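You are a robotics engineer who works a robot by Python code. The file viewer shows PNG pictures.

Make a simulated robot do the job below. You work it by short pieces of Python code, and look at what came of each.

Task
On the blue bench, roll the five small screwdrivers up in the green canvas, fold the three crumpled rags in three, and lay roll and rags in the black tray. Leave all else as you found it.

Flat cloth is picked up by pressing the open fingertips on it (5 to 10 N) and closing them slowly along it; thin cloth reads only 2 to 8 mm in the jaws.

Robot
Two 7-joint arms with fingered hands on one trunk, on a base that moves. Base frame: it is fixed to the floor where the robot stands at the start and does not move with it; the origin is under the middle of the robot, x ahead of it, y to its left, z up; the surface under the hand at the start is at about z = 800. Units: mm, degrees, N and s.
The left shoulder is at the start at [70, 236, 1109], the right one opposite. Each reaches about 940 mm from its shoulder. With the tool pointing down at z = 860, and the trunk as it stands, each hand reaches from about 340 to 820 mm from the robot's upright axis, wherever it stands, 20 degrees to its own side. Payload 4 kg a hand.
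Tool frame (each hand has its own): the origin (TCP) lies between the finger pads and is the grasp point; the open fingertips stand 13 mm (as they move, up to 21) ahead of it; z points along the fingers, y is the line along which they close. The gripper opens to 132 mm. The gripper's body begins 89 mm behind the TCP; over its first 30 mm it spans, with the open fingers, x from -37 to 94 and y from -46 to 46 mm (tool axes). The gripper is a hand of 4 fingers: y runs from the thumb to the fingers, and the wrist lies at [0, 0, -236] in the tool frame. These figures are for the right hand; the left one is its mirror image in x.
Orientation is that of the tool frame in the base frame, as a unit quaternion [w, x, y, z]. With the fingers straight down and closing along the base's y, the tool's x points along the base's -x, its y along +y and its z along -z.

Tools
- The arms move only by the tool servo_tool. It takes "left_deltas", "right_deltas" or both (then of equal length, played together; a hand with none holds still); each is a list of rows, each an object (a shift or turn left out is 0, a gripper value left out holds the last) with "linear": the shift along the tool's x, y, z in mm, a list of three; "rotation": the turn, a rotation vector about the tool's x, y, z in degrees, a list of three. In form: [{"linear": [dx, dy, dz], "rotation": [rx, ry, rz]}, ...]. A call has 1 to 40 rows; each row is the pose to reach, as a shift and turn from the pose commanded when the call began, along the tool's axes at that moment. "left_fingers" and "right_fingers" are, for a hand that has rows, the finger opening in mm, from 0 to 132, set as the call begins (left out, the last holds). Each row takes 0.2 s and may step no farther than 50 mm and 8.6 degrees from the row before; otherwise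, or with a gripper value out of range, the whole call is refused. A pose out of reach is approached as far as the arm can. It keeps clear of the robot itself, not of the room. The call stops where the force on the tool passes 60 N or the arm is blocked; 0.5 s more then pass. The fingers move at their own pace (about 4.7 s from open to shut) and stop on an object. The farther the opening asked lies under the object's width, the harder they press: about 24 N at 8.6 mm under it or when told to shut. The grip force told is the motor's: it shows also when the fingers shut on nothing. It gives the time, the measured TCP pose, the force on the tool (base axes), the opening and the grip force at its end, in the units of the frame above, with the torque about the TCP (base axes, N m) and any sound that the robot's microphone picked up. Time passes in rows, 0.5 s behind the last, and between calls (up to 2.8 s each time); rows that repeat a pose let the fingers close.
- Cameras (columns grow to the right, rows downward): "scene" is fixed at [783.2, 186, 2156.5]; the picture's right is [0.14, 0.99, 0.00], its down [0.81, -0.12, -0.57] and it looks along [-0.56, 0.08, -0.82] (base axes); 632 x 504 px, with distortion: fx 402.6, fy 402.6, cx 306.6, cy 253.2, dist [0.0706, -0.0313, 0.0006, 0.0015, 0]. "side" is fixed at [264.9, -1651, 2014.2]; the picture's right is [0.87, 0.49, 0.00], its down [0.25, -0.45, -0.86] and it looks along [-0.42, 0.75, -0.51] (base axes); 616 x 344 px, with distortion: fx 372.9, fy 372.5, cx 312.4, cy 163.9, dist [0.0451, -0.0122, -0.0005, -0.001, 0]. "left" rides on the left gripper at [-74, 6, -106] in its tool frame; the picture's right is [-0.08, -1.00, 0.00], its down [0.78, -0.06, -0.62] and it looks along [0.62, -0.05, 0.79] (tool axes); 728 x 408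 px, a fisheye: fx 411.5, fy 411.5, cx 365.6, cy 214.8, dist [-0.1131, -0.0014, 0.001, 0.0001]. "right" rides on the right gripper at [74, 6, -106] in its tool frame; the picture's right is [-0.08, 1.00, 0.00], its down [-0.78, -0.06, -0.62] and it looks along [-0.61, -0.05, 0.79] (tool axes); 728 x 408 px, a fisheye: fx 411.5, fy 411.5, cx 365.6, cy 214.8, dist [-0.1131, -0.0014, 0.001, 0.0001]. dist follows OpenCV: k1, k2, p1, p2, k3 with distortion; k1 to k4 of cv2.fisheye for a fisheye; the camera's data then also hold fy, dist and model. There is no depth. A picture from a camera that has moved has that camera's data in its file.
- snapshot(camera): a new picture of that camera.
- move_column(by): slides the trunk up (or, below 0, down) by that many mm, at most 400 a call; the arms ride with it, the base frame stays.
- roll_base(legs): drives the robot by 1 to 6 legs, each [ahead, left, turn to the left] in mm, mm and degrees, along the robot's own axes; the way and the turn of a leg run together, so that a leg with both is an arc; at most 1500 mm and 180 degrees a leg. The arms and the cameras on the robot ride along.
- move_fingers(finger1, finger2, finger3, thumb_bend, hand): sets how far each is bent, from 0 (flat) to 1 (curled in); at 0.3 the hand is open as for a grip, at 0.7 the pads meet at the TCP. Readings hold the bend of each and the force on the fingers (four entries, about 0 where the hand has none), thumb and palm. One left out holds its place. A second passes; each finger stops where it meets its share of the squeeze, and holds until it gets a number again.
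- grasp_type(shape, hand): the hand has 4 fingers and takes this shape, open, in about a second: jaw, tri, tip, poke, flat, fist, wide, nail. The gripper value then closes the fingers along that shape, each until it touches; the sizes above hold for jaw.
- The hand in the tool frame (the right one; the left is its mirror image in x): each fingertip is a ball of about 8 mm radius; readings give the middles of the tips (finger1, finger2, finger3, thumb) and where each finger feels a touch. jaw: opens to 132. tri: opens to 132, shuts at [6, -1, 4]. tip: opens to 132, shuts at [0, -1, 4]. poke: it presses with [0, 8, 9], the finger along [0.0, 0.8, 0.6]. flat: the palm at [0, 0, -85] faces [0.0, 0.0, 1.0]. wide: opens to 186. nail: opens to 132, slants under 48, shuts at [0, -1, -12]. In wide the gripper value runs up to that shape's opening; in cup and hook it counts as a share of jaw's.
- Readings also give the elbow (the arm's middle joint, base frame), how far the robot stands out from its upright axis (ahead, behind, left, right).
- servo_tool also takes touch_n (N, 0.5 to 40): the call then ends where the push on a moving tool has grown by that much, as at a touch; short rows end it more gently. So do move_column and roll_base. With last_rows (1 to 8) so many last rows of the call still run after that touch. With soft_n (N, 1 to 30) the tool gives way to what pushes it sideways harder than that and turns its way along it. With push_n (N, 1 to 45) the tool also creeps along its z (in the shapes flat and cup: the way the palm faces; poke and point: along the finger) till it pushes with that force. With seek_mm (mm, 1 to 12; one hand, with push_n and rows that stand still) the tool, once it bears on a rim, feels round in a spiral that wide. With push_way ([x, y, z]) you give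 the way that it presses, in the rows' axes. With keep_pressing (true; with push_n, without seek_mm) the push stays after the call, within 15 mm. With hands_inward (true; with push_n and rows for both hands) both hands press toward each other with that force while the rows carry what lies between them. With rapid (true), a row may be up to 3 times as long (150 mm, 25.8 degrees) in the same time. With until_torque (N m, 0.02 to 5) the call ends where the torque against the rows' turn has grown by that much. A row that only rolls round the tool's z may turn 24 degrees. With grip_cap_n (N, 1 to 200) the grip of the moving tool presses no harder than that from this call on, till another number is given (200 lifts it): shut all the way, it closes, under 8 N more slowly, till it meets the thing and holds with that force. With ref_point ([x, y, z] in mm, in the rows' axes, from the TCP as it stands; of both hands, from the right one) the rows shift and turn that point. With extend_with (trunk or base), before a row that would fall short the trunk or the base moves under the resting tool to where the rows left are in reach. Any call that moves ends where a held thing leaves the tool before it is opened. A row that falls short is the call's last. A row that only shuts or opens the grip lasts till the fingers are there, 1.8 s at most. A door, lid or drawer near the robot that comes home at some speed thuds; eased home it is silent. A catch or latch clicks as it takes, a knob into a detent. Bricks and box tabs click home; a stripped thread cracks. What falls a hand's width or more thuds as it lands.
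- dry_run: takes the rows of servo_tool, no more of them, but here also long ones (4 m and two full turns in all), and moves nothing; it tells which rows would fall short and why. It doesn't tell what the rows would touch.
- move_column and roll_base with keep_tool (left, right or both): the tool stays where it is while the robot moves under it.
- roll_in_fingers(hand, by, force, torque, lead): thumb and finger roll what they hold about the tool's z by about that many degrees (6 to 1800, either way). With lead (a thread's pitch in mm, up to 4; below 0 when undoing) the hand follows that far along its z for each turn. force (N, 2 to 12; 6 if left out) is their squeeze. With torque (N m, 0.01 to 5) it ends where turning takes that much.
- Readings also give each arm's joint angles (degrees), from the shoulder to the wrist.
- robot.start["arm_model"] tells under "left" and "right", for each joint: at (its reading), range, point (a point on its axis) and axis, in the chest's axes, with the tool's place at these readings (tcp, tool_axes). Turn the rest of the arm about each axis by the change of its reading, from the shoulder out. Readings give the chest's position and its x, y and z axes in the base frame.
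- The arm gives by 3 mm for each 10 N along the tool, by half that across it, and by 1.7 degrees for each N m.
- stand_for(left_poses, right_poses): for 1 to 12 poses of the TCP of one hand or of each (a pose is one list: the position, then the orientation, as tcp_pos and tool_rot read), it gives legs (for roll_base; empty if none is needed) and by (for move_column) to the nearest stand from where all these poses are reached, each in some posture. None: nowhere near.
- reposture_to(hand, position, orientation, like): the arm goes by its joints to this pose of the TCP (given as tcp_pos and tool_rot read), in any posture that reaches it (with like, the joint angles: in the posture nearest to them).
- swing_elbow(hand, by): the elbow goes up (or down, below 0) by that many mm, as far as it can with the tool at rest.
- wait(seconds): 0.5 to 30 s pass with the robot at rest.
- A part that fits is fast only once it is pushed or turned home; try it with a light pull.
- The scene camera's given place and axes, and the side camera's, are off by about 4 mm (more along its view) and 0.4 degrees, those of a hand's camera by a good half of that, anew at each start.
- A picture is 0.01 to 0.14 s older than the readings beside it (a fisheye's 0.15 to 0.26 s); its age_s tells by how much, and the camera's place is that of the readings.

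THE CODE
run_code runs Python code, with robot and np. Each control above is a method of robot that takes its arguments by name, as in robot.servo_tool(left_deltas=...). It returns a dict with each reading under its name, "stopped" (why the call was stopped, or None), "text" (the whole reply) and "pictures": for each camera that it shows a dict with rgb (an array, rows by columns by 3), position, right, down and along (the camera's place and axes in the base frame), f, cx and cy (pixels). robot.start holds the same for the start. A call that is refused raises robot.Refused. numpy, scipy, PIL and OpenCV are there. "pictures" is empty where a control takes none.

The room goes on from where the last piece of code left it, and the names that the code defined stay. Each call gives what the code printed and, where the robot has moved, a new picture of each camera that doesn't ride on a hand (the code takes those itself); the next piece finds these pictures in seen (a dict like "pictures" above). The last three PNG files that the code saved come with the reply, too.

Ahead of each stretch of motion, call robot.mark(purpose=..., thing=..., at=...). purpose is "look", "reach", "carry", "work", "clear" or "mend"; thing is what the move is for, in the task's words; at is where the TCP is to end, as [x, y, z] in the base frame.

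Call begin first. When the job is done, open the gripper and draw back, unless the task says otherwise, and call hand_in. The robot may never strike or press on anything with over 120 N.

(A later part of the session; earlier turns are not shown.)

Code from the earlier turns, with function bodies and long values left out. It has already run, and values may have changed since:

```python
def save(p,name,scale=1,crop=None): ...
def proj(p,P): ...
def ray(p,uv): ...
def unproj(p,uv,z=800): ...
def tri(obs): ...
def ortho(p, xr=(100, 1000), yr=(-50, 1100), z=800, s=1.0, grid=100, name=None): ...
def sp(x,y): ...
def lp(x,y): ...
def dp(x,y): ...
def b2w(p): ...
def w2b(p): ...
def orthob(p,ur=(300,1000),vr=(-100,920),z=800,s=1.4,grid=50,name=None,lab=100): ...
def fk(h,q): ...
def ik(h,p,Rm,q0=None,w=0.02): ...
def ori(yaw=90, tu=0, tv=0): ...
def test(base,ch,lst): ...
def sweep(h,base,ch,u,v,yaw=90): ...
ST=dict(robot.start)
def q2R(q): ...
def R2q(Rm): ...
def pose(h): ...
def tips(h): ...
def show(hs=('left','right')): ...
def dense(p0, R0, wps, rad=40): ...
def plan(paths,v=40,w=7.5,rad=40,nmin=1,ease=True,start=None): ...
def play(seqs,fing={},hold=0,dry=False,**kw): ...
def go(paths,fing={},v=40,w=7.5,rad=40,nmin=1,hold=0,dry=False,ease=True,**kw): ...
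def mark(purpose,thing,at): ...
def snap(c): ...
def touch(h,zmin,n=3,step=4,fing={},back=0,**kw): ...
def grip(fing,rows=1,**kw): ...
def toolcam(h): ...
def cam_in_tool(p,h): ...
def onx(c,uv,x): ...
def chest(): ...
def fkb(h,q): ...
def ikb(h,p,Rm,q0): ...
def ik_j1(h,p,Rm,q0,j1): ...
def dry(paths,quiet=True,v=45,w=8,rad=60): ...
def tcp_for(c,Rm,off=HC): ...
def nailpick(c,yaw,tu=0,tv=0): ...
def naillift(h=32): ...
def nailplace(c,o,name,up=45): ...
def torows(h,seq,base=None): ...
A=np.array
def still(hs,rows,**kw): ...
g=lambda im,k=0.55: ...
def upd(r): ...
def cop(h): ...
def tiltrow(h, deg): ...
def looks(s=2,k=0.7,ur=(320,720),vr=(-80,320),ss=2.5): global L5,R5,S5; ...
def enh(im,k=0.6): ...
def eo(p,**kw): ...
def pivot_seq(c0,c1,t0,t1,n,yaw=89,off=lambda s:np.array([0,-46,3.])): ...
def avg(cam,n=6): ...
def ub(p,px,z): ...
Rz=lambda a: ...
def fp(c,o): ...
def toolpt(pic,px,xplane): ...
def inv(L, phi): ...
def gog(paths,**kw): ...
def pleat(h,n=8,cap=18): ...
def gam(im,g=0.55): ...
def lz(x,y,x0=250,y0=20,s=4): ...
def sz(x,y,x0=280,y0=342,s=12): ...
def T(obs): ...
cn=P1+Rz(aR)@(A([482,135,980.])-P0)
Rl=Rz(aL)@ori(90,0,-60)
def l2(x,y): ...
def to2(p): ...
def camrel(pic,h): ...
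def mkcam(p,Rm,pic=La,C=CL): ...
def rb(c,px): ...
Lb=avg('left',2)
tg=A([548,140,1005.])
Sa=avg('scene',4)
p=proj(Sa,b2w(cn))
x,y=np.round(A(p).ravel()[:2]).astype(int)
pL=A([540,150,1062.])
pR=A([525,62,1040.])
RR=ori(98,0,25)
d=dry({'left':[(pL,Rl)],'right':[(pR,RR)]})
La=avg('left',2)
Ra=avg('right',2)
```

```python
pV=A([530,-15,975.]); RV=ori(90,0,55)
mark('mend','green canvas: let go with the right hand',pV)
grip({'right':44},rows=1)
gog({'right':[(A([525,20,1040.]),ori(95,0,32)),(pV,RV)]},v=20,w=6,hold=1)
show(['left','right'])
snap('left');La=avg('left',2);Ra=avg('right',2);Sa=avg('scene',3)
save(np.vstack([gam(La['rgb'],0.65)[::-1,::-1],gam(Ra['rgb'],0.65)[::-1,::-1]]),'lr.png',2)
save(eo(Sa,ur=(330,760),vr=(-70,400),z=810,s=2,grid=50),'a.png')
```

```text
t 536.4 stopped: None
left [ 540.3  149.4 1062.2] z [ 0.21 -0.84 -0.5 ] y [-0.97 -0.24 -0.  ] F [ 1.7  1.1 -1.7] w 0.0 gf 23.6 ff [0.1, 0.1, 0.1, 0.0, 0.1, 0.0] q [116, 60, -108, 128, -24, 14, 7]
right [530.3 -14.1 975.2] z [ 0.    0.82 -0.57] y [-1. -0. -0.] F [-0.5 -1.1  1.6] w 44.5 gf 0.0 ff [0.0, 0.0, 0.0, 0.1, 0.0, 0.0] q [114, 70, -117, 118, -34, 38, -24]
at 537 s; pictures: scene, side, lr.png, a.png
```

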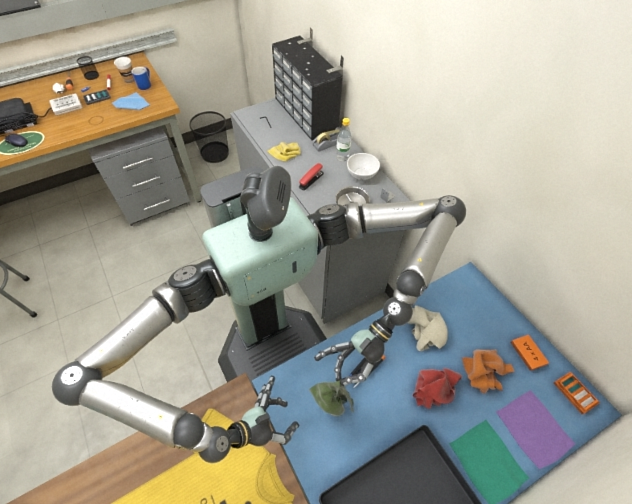

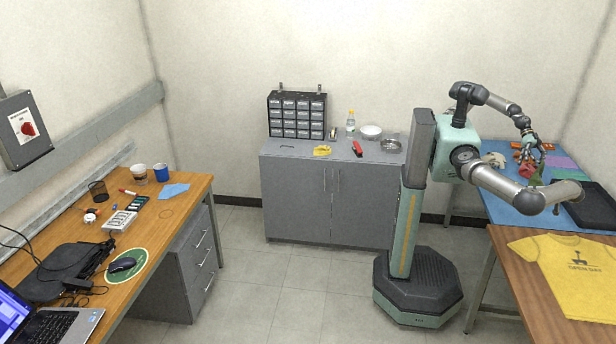

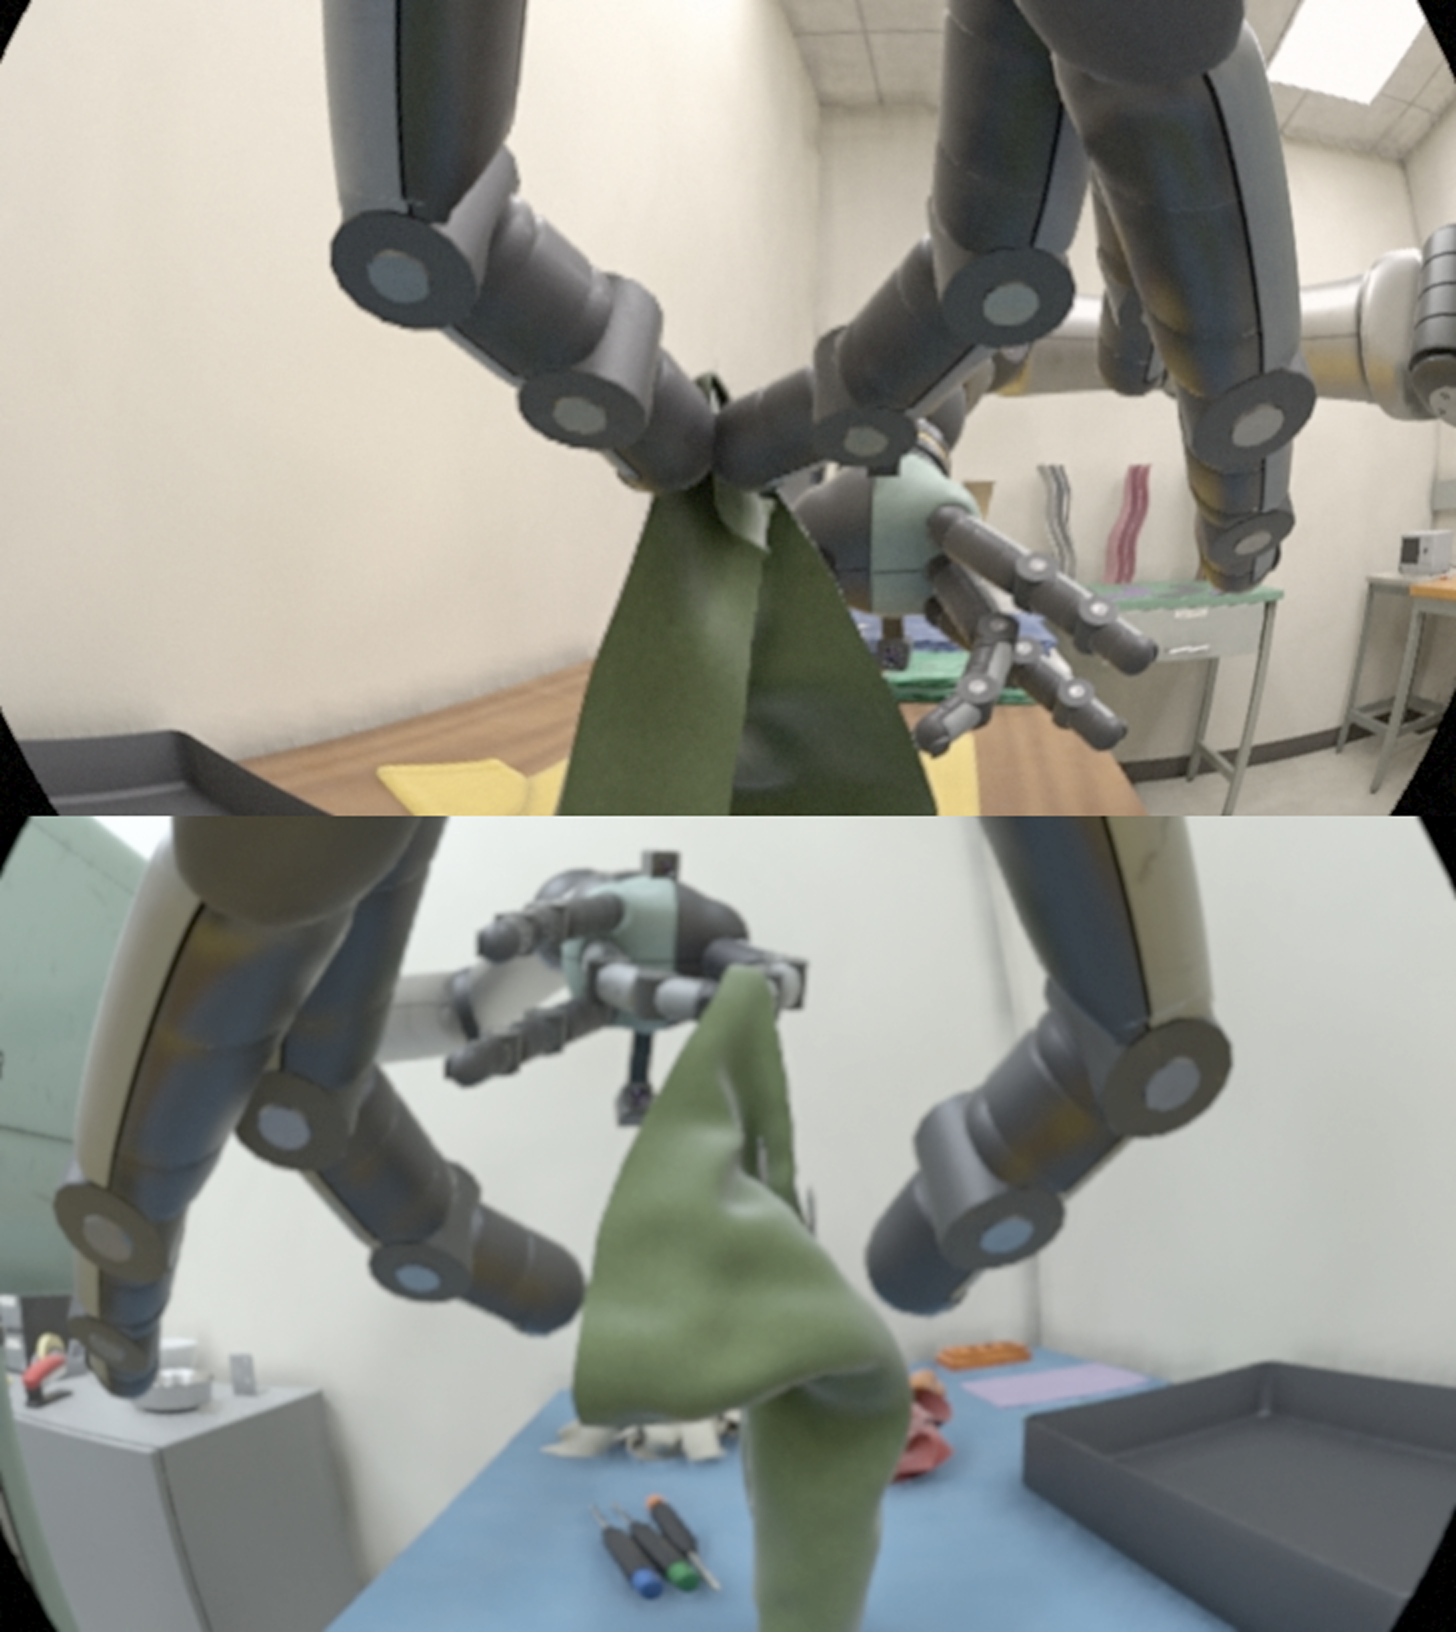

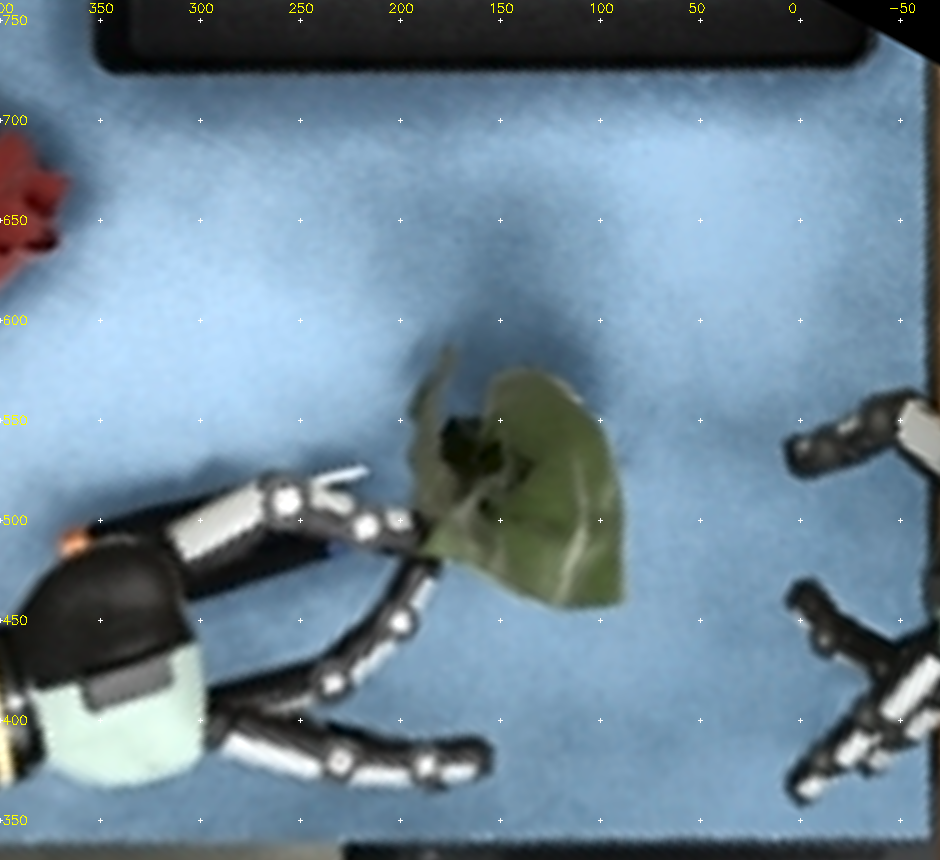

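```python
pL=A([545,150,1165.])
mark('mend','green canvas: lift it by the corner so that it opens',pL)
gog({'left':[(pL,Rl)]},v=10,w=5,hold=2)
show(['left','right'])
snap('left');La=avg('left',2);Ra=avg('right',2);Sa=avg('scene',3)
save(np.vstack([gam(La['rgb'],0.65)[::-1,::-1],gam(Ra['rgb'],0.65)[::-1,::-1]]),'lr.png',2)
save(eo(Sa,ur=(330,760),vr=(-70,400),z=810,s=2,grid=50),'a.png')
```

```text
t 540.3 stopped: None
left [ 544.8  150.7 1164.7] z [ 0.21 -0.84 -0.5 ] y [-0.97 -0.25  0.  ] F [ 1.6  0.6 -1.9] w 0.0 gf 24.0 ff [0.1, 0.0, 0.0, 0.1, 0.0, 0.0] q [126, 58, -101, 123, -30, 24, 17]
right [530.4 -13.9 975.2] z [ 0.    0.82 -0.57] y [-1.  0. -0.] F [-1.1 -1.5  1.6] w 44.5 gf 0.1 ff [0.1, 0.0, 0.1, 0.0, 0.0, 0.1] q [114, 70, -117, 118, -34, 38, -24]
at 540 s; pictures: scene, side, lr.png, a.png
```

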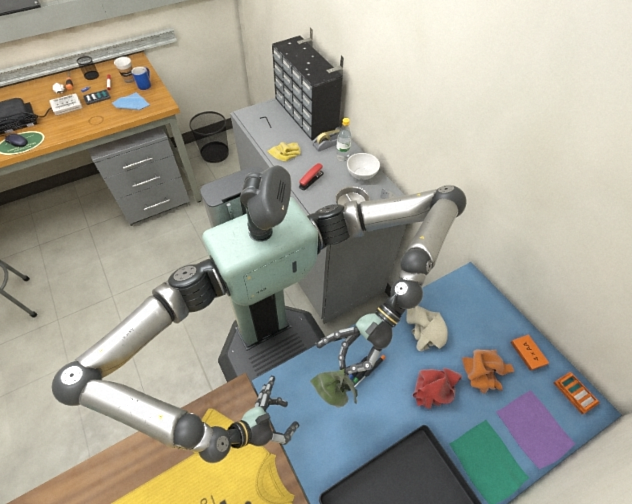

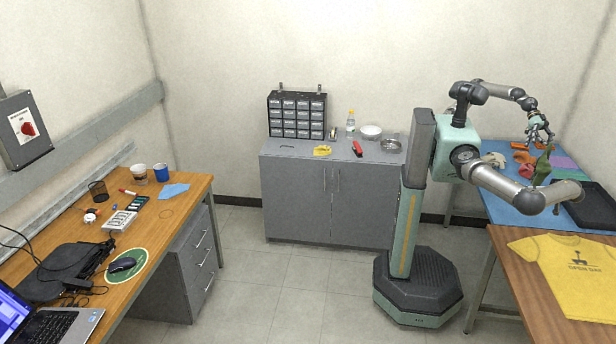

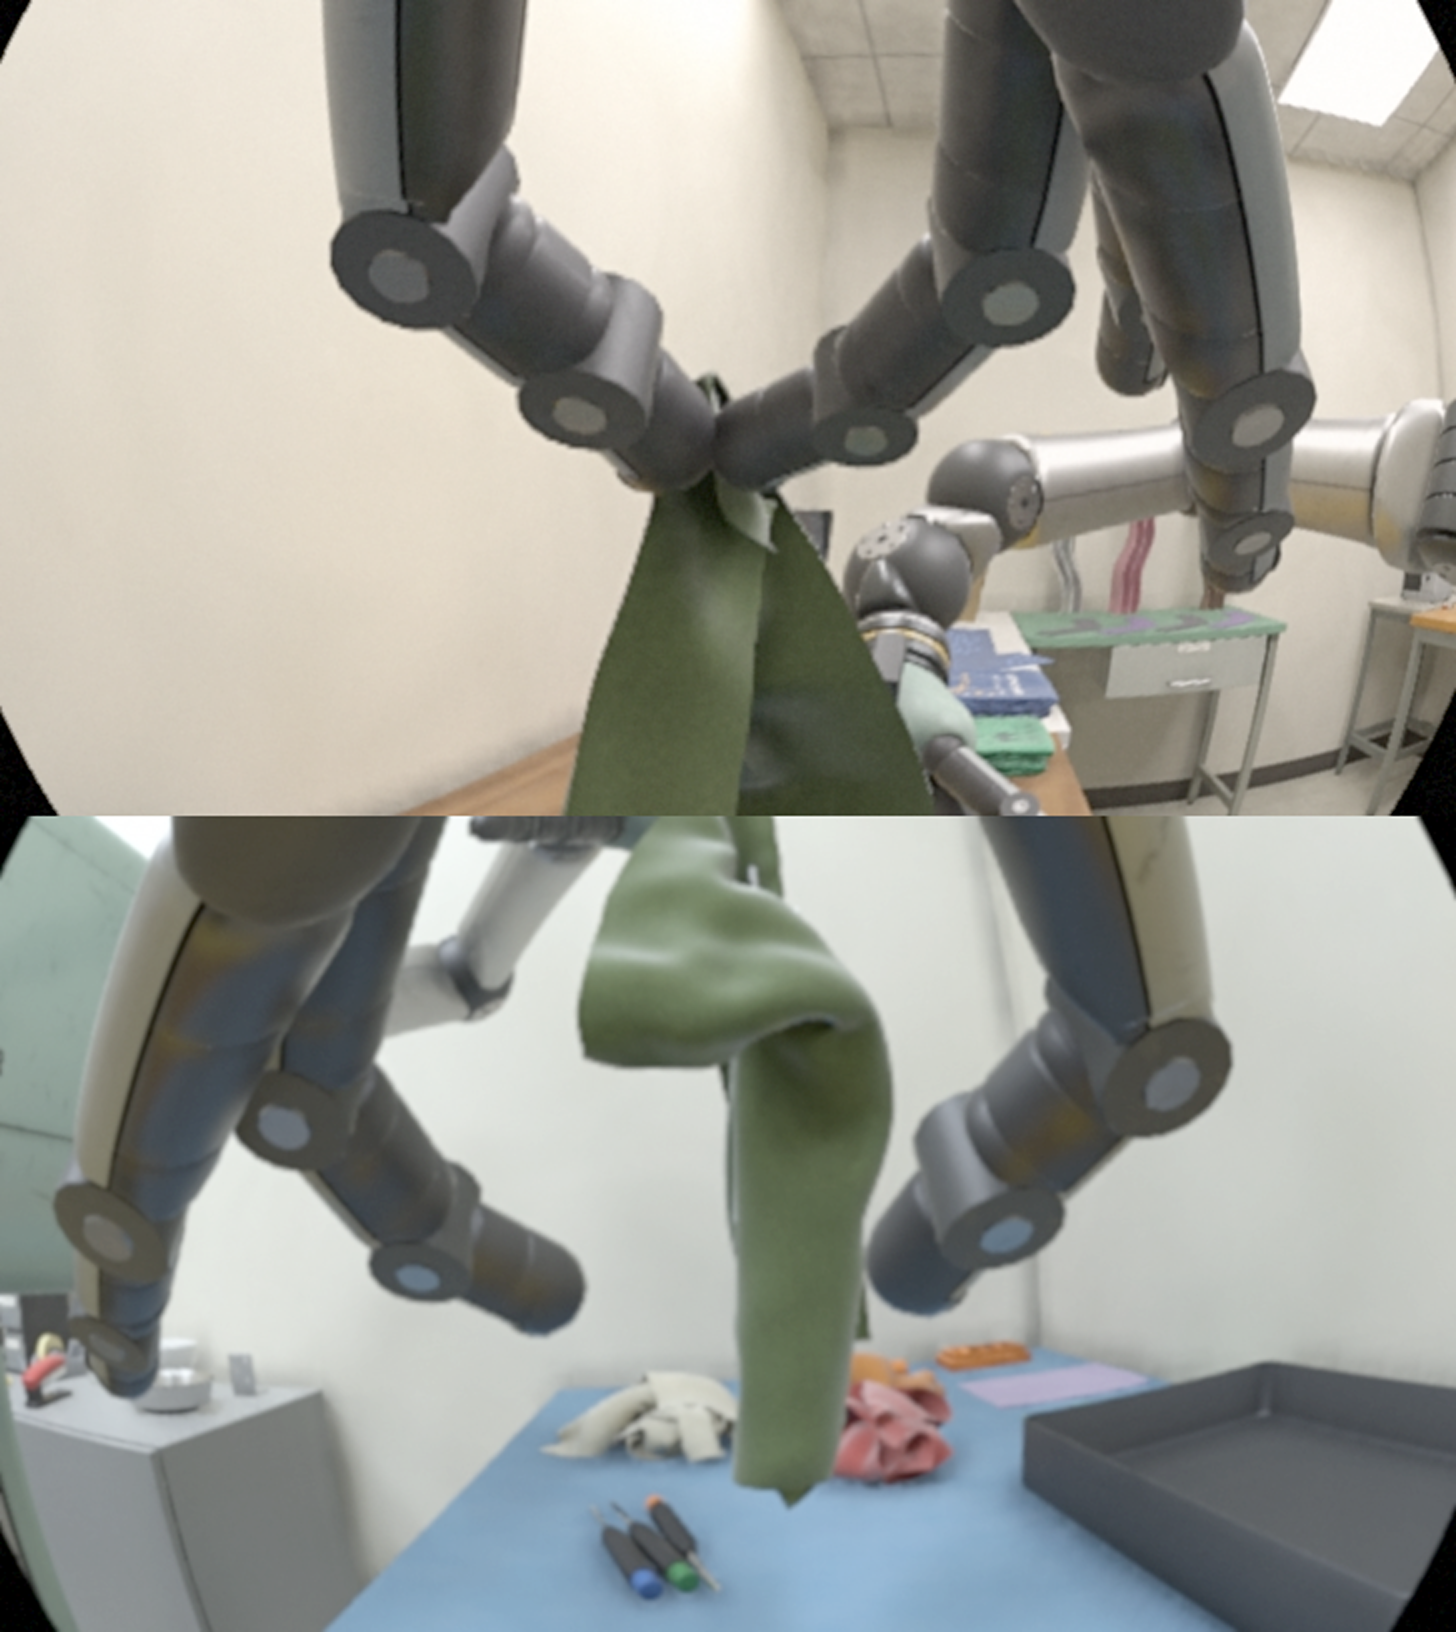

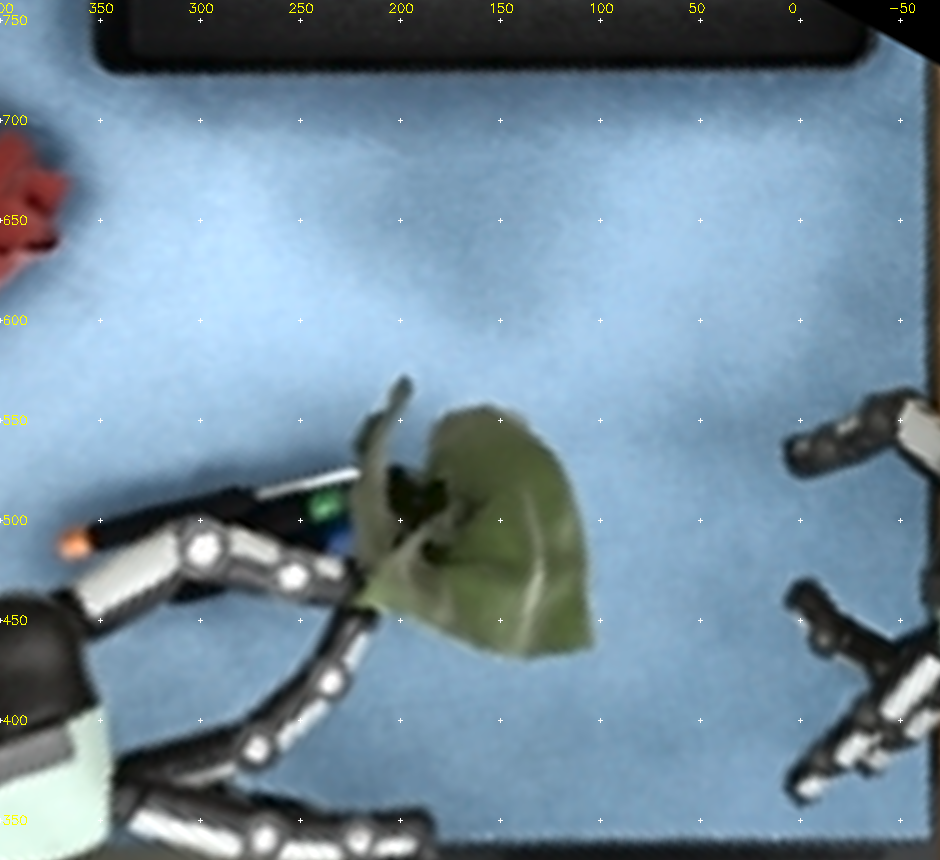

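```python
Ra=avg('right',5);Sa=avg('scene',6);Da=avg('side',6)
Ri=Ra['rgb'][::-1,::-1]
save(gam(Ri[0:380,270:470],0.6),'r.png',4)
p=proj(Sa,b2w(A([560,140,1000.])));x,y=np.round(A(p).ravel()[:2]).astype(int)
save(gam(Sa['rgb'][y-40:y+40,x-40:x+40],0.7),'s.png',12);print(x-40,y-40)
p=proj(Da,b2w(A([560,140,1000.])));x,y=np.round(A(p).ravel()[:2]).astype(int)
save(gam(Da['rgb'][y-40:y+30,x-30:x+30],0.7),'d.png',14);print(x-30,y-40)
print([ (j['range']) for j in robot.start['arm_model']['left']['joints']] if 'joints' in robot.start['arm_model']['left'] else robot.start['arm_model']['left'].keys())
```

```text
303 352
511 131
dict_keys(['at', 'range', 'point', 'axis', 'slides', 'tcp', 'tool_axes'])
at 540 s; pictures: r.png, s.png, d.png
```

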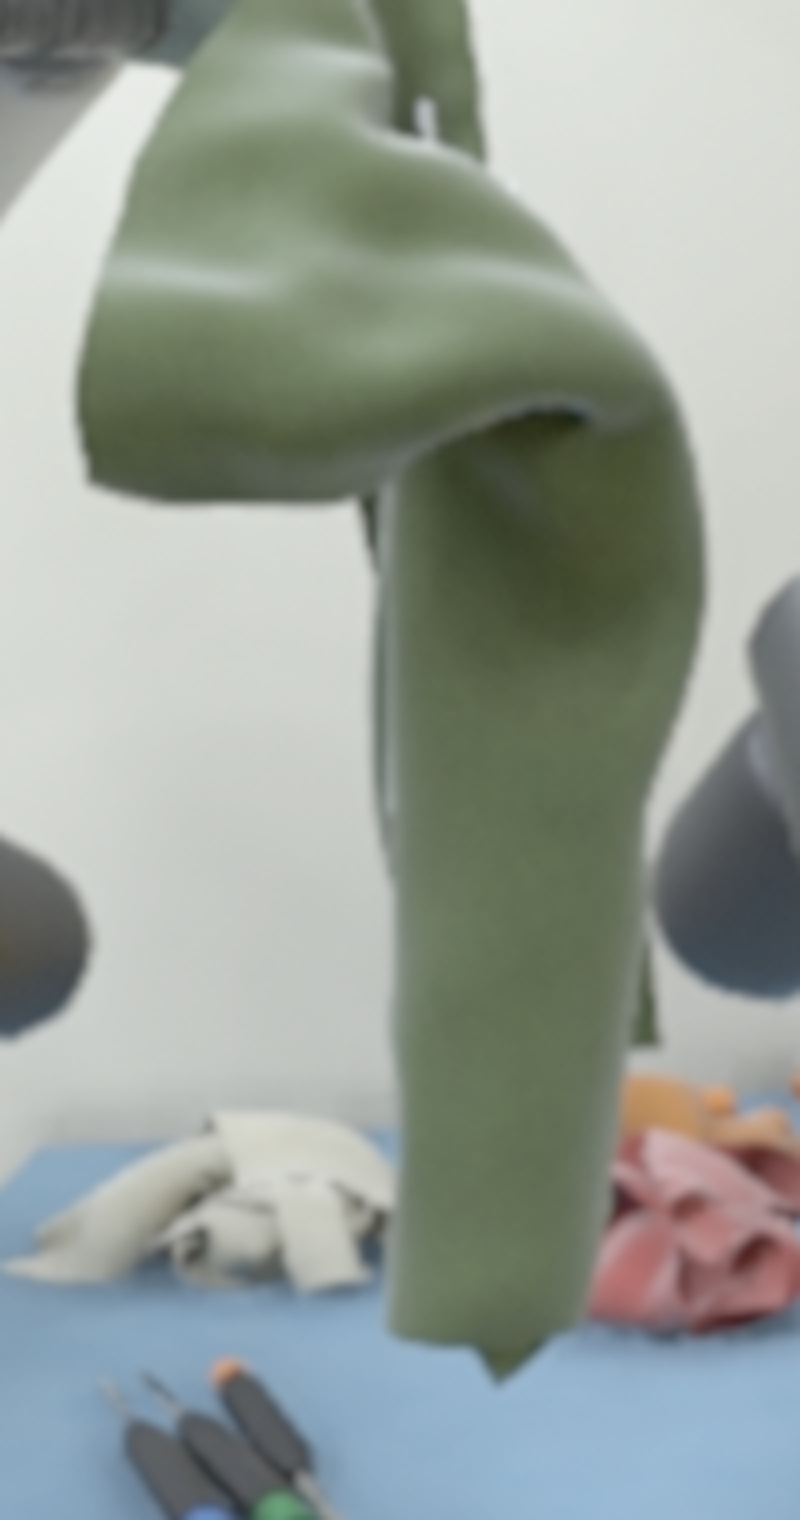

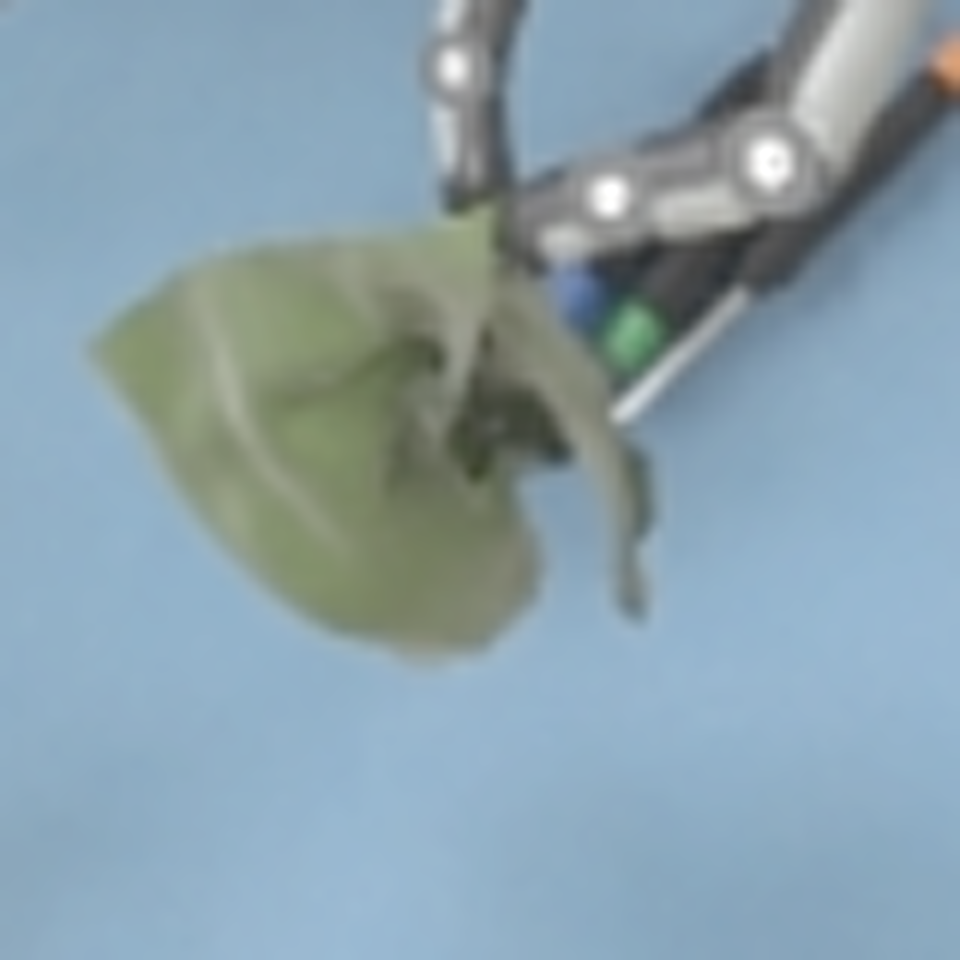

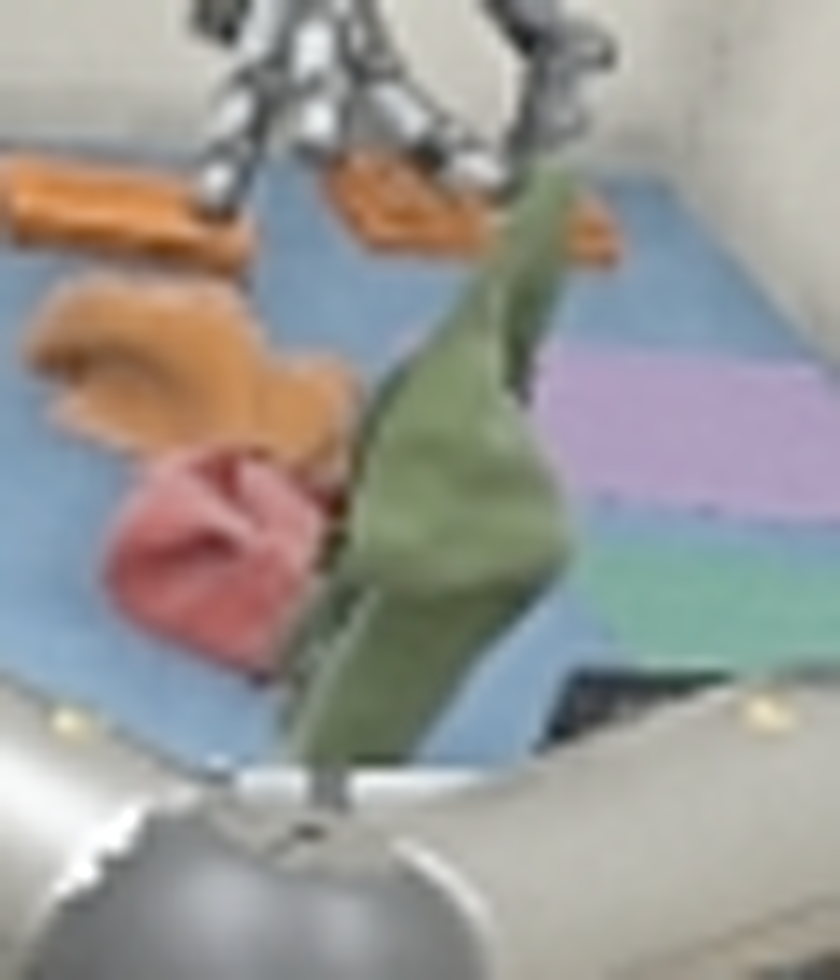

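```python
rz=lambda x,y: lz(x,y,270,0,4)
print('B',T([(Ra,rz(660,1045)),(Sa,sz(638,618,303,352))]))
print('shaft tip',T([(Ra,rz(425,100)),(Sa,sz(495,425,303,352))]))
print('end corner',T([(Ra,rz(90,482)),(Sa,sz(90,352,303,352))]))
for px in [(500,1385),(390,1330),(585,1330),(650,800),(400,800)]:
    o,d=rb(Ra,rz(*px));print(px,[np.round(o+d*(v-o[1])/d[1]).tolist() for v in (110,130,150,170)])
print(robot.start['arm_model']['left']['range'],robot.start['arm_model']['right']['range'])
for a,tl in [(-50,35),(-60,30),(-70,25)]:
    Rt=Rz(14+a)@ori(90,0,-tl)
    print(a,tl,dry({'left':[(A([520,170,1150.]),Rt)]}))
```

```text
B (array([592.4, 168.9, 934.9]), ([array([1.1, 0.1]), array([0.1, 0.3])],))
shaft tip (array([ 563.8,  125.2, 1108.1]), ([array([-12.6,  -2. ]), array([-1.8, -3.4])],))
end corner (array([ 498.1,   70. , 1027. ]), ([array([3.2, 0.6]), array([0.4, 0.6])],))
(500, 1385) [[552.0, 110.0, 888.0], [554.0, 130.0, 881.0], [557.0, 150.0, 874.0], [559.0, 170.0, 867.0]]
(390, 1330) [[535.0, 110.0, 899.0], [536.0, 130.0, 893.0], [537.0, 150.0, 887.0], [538.0, 170.0, 881.0]]
(585, 1330) [[566.0, 110.0, 896.0], [570.0, 130.0, 890.0], [573.0, 150.0, 883.0], [576.0, 170.0, 877.0]]
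(650, 800) [[581.0, 110.0, 981.0], [585.0, 130.0, 982.0], [590.0, 150.0, 982.0], [594.0, 170.0, 983.0]]
(400, 800) [[541.0, 110.0, 983.0], [543.0, 130.0, 984.0], [544.0, 150.0, 985.0], [545.0, 170.0, 985.0]]
[[-66.0, 170.0], [-23.0, 147.0], [-147.0, 147.0], [2.0, 144.0], [-84.0, 84.0], [-115.0, 115.0], [-172.0, 172.0]] [[-66.0, 170.0], [-23.0, 147.0], [-147.0, 147.0], [2.0, 144.0], [-84.0, 84.0], [-115.0, 115.0], [-172.0, 172.0]]
-50 35 (7, 'every row is in reach')
-60 30 (9, 'every row is in reach')
-70 25 (10, 'every row is in reach')
at 540 s; pictures: scene, side
```

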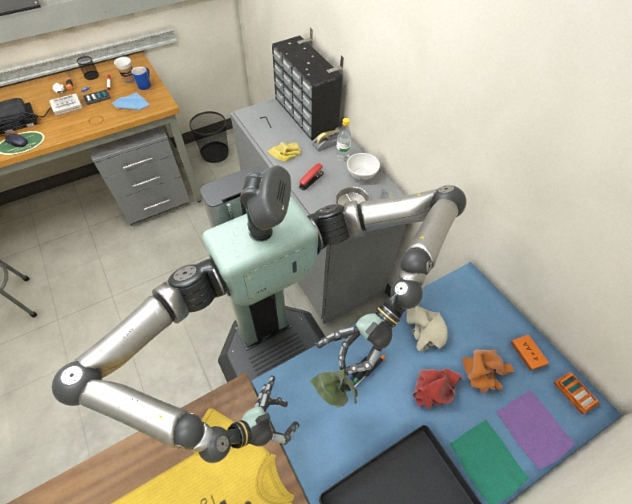

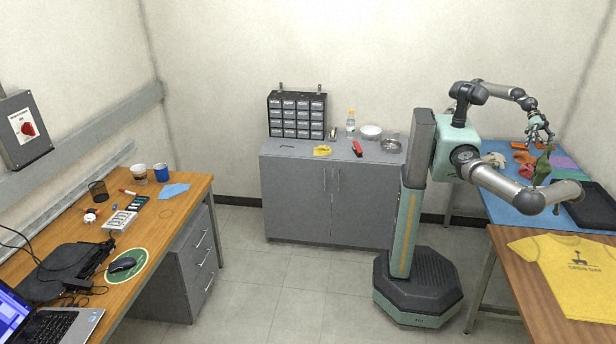

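```python
pL=A([520,175,1160.]); RL2=Rz(14-70)@ori(90,0,-35)
pV=A([552,62,948.]); RV=Rz(6)@ori(90,0,55)
mark('mend','green canvas: take its second corner to unroll it',pV)
gog({'left':[(pL,RL2)],'right':[(pV,RV)]},fing={'right':34},v=10,w=4.5,hold=4)
show(['left','right'])
snap('right');Rb=Ra;Ra=avg('right',3);Sa=avg('scene',4);La=avg('left',2)
save(np.vstack([gam(La['rgb'],0.65)[::-1,::-1],gam(Ra['rgb'],0.65)[::-1,::-1]]),'lr.png',2)
p=proj(Sa,b2w(A([540,140,1000.])));x,y=np.round(A(p).ravel()[:2]).astype(int)
save(gam(Sa['rgb'][y-40:y+40,x-40:x+40],0.7),'s.png',12);print(x-40,y-40)
```

```text
t 545.1 stopped: None
left [ 520.6  175.2 1160. ] z [-0.48 -0.32 -0.82] y [-0.56  0.83  0.  ] F [ 1.5 -0.3  0.8] w 0.0 gf 2.8 ff [0.0, 0.1, 0.0, 0.0, 0.1, 0.0] q [146, 15, -136, 85, -33, 89, -51]
right [551.9  61.5 948.5] z [-0.08  0.81 -0.58] y [-0.99 -0.1   0.  ] F [-0.8 -1.4  1.6] w 33.1 gf 0.1 ff [0.1, 0.1, 0.1, 0.0, 0.0, 0.1] q [106, 56, -114, 111, -28, 36, -23]
299 345
at 545 s; pictures: scene, side, lr.png, s.png
```

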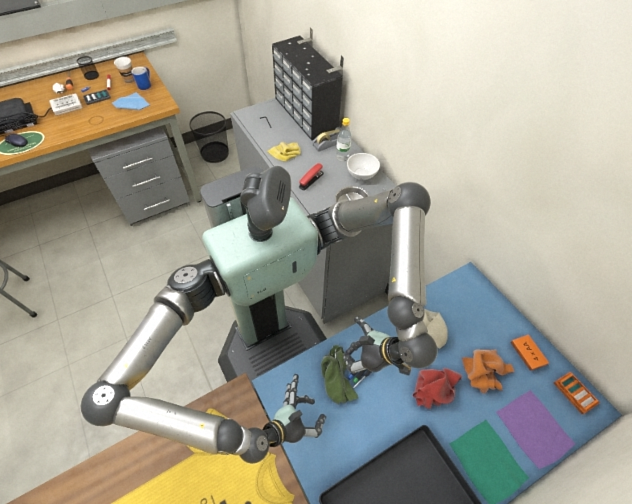

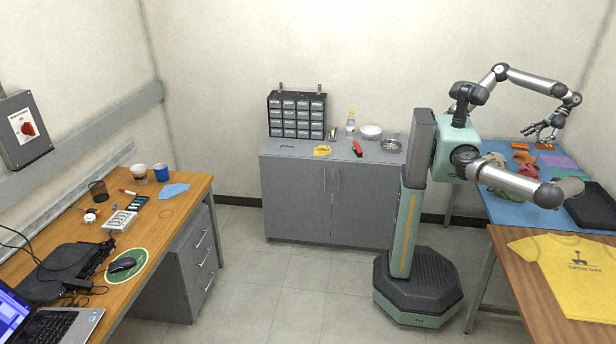

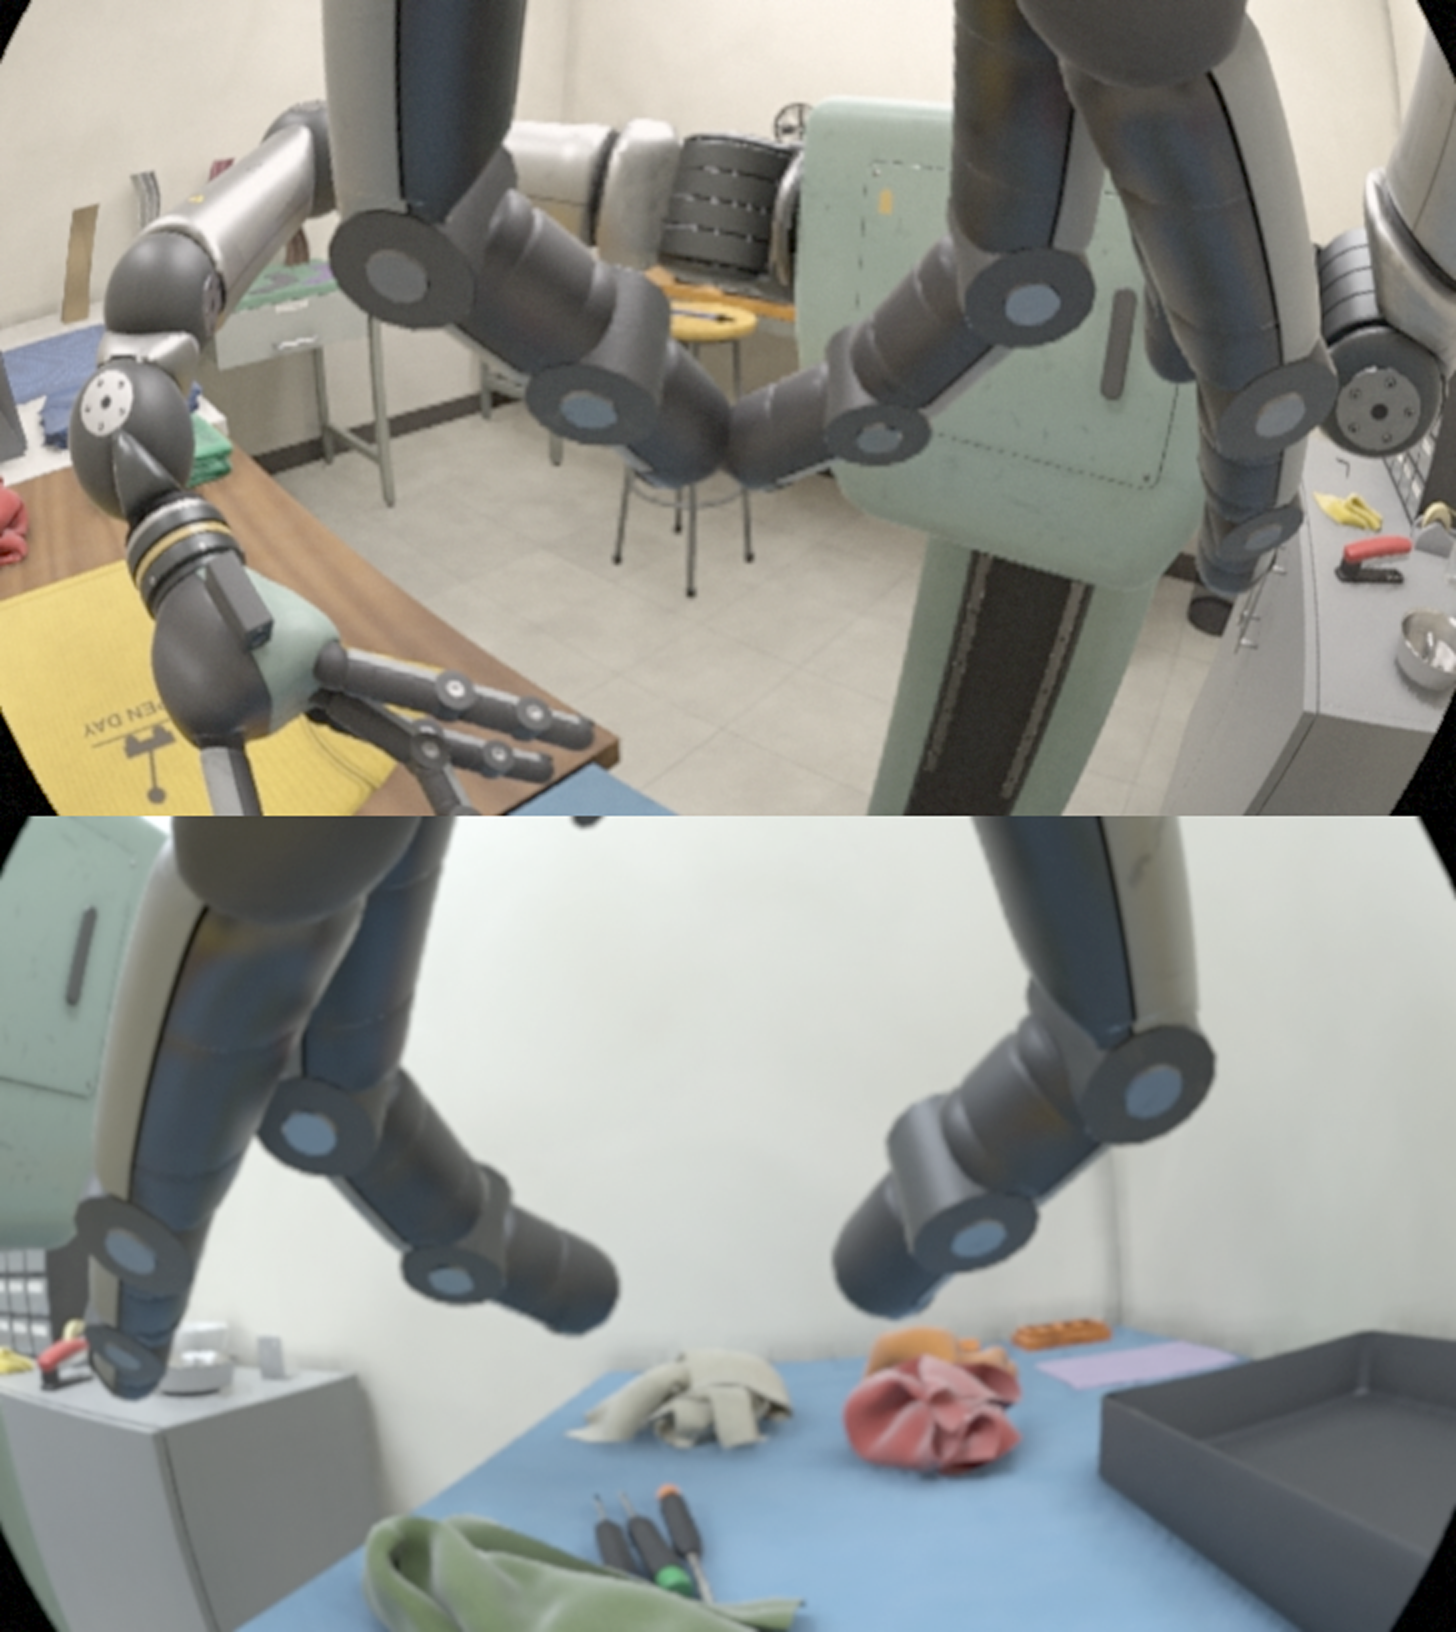

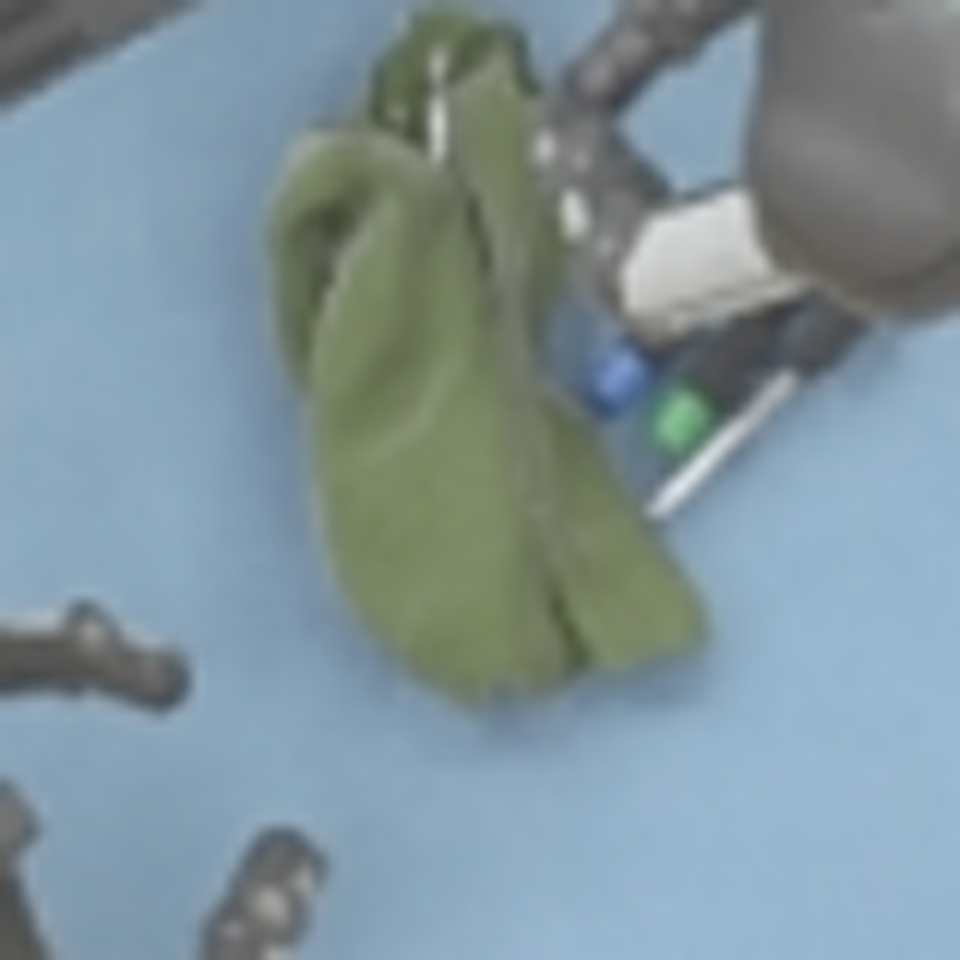

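```python
Sa=avg('scene',8);Da=avg('side',6)
save(gam(eo(Sa,ur=(360,620),vr=(90,380),z=815,s=4,grid=20),0.8),'a.png')
p=proj(Da,b2w(A([480,180,820.])));x,y=np.round(A(p).ravel()[:2]).astype(int)
save(gam(Da['rgb'][y-25:y+25,x-30:x+30],0.7),'d.png',14);print(x-30,y-25)
print(ST['text'][-600:] if 'text' in ST else ST.keys())
```

```text
482 169
ght_fingertips: [[23.6, 102.4, -12.3], [-0.8, 24.1, 4.4], [-23.6, 103.5, -13.0], [-0.1, -25.2, 3.6]]
right_joint angles: [106.2, 55.7, -114.0, 111.4, -28.0, 35.9, -23.2]
right_elbow: [454.0, -227.0, 1198.9]
left joints allow a turn about the tool's z of: [160.0, -280.0]
right joints allow a turn about the tool's z of: [200.0, -160.0]
trunk travel left (down, up): [-630.0, 310.0]
robot x, y, heading: [4.2, 142.6, 21.2]
stands out: [630.0, 290.0, 380.0, 580.0]
chest position: [10.6, 143.2, 1150.0]
chest axes: [[0.9322, 0.362, -0.0035], [-0.362, 0.9322, 0.0008], [0.0036, 0.0006, 1.0]]
heard: thud
at 545 s; pictures: a.png, d.png
```

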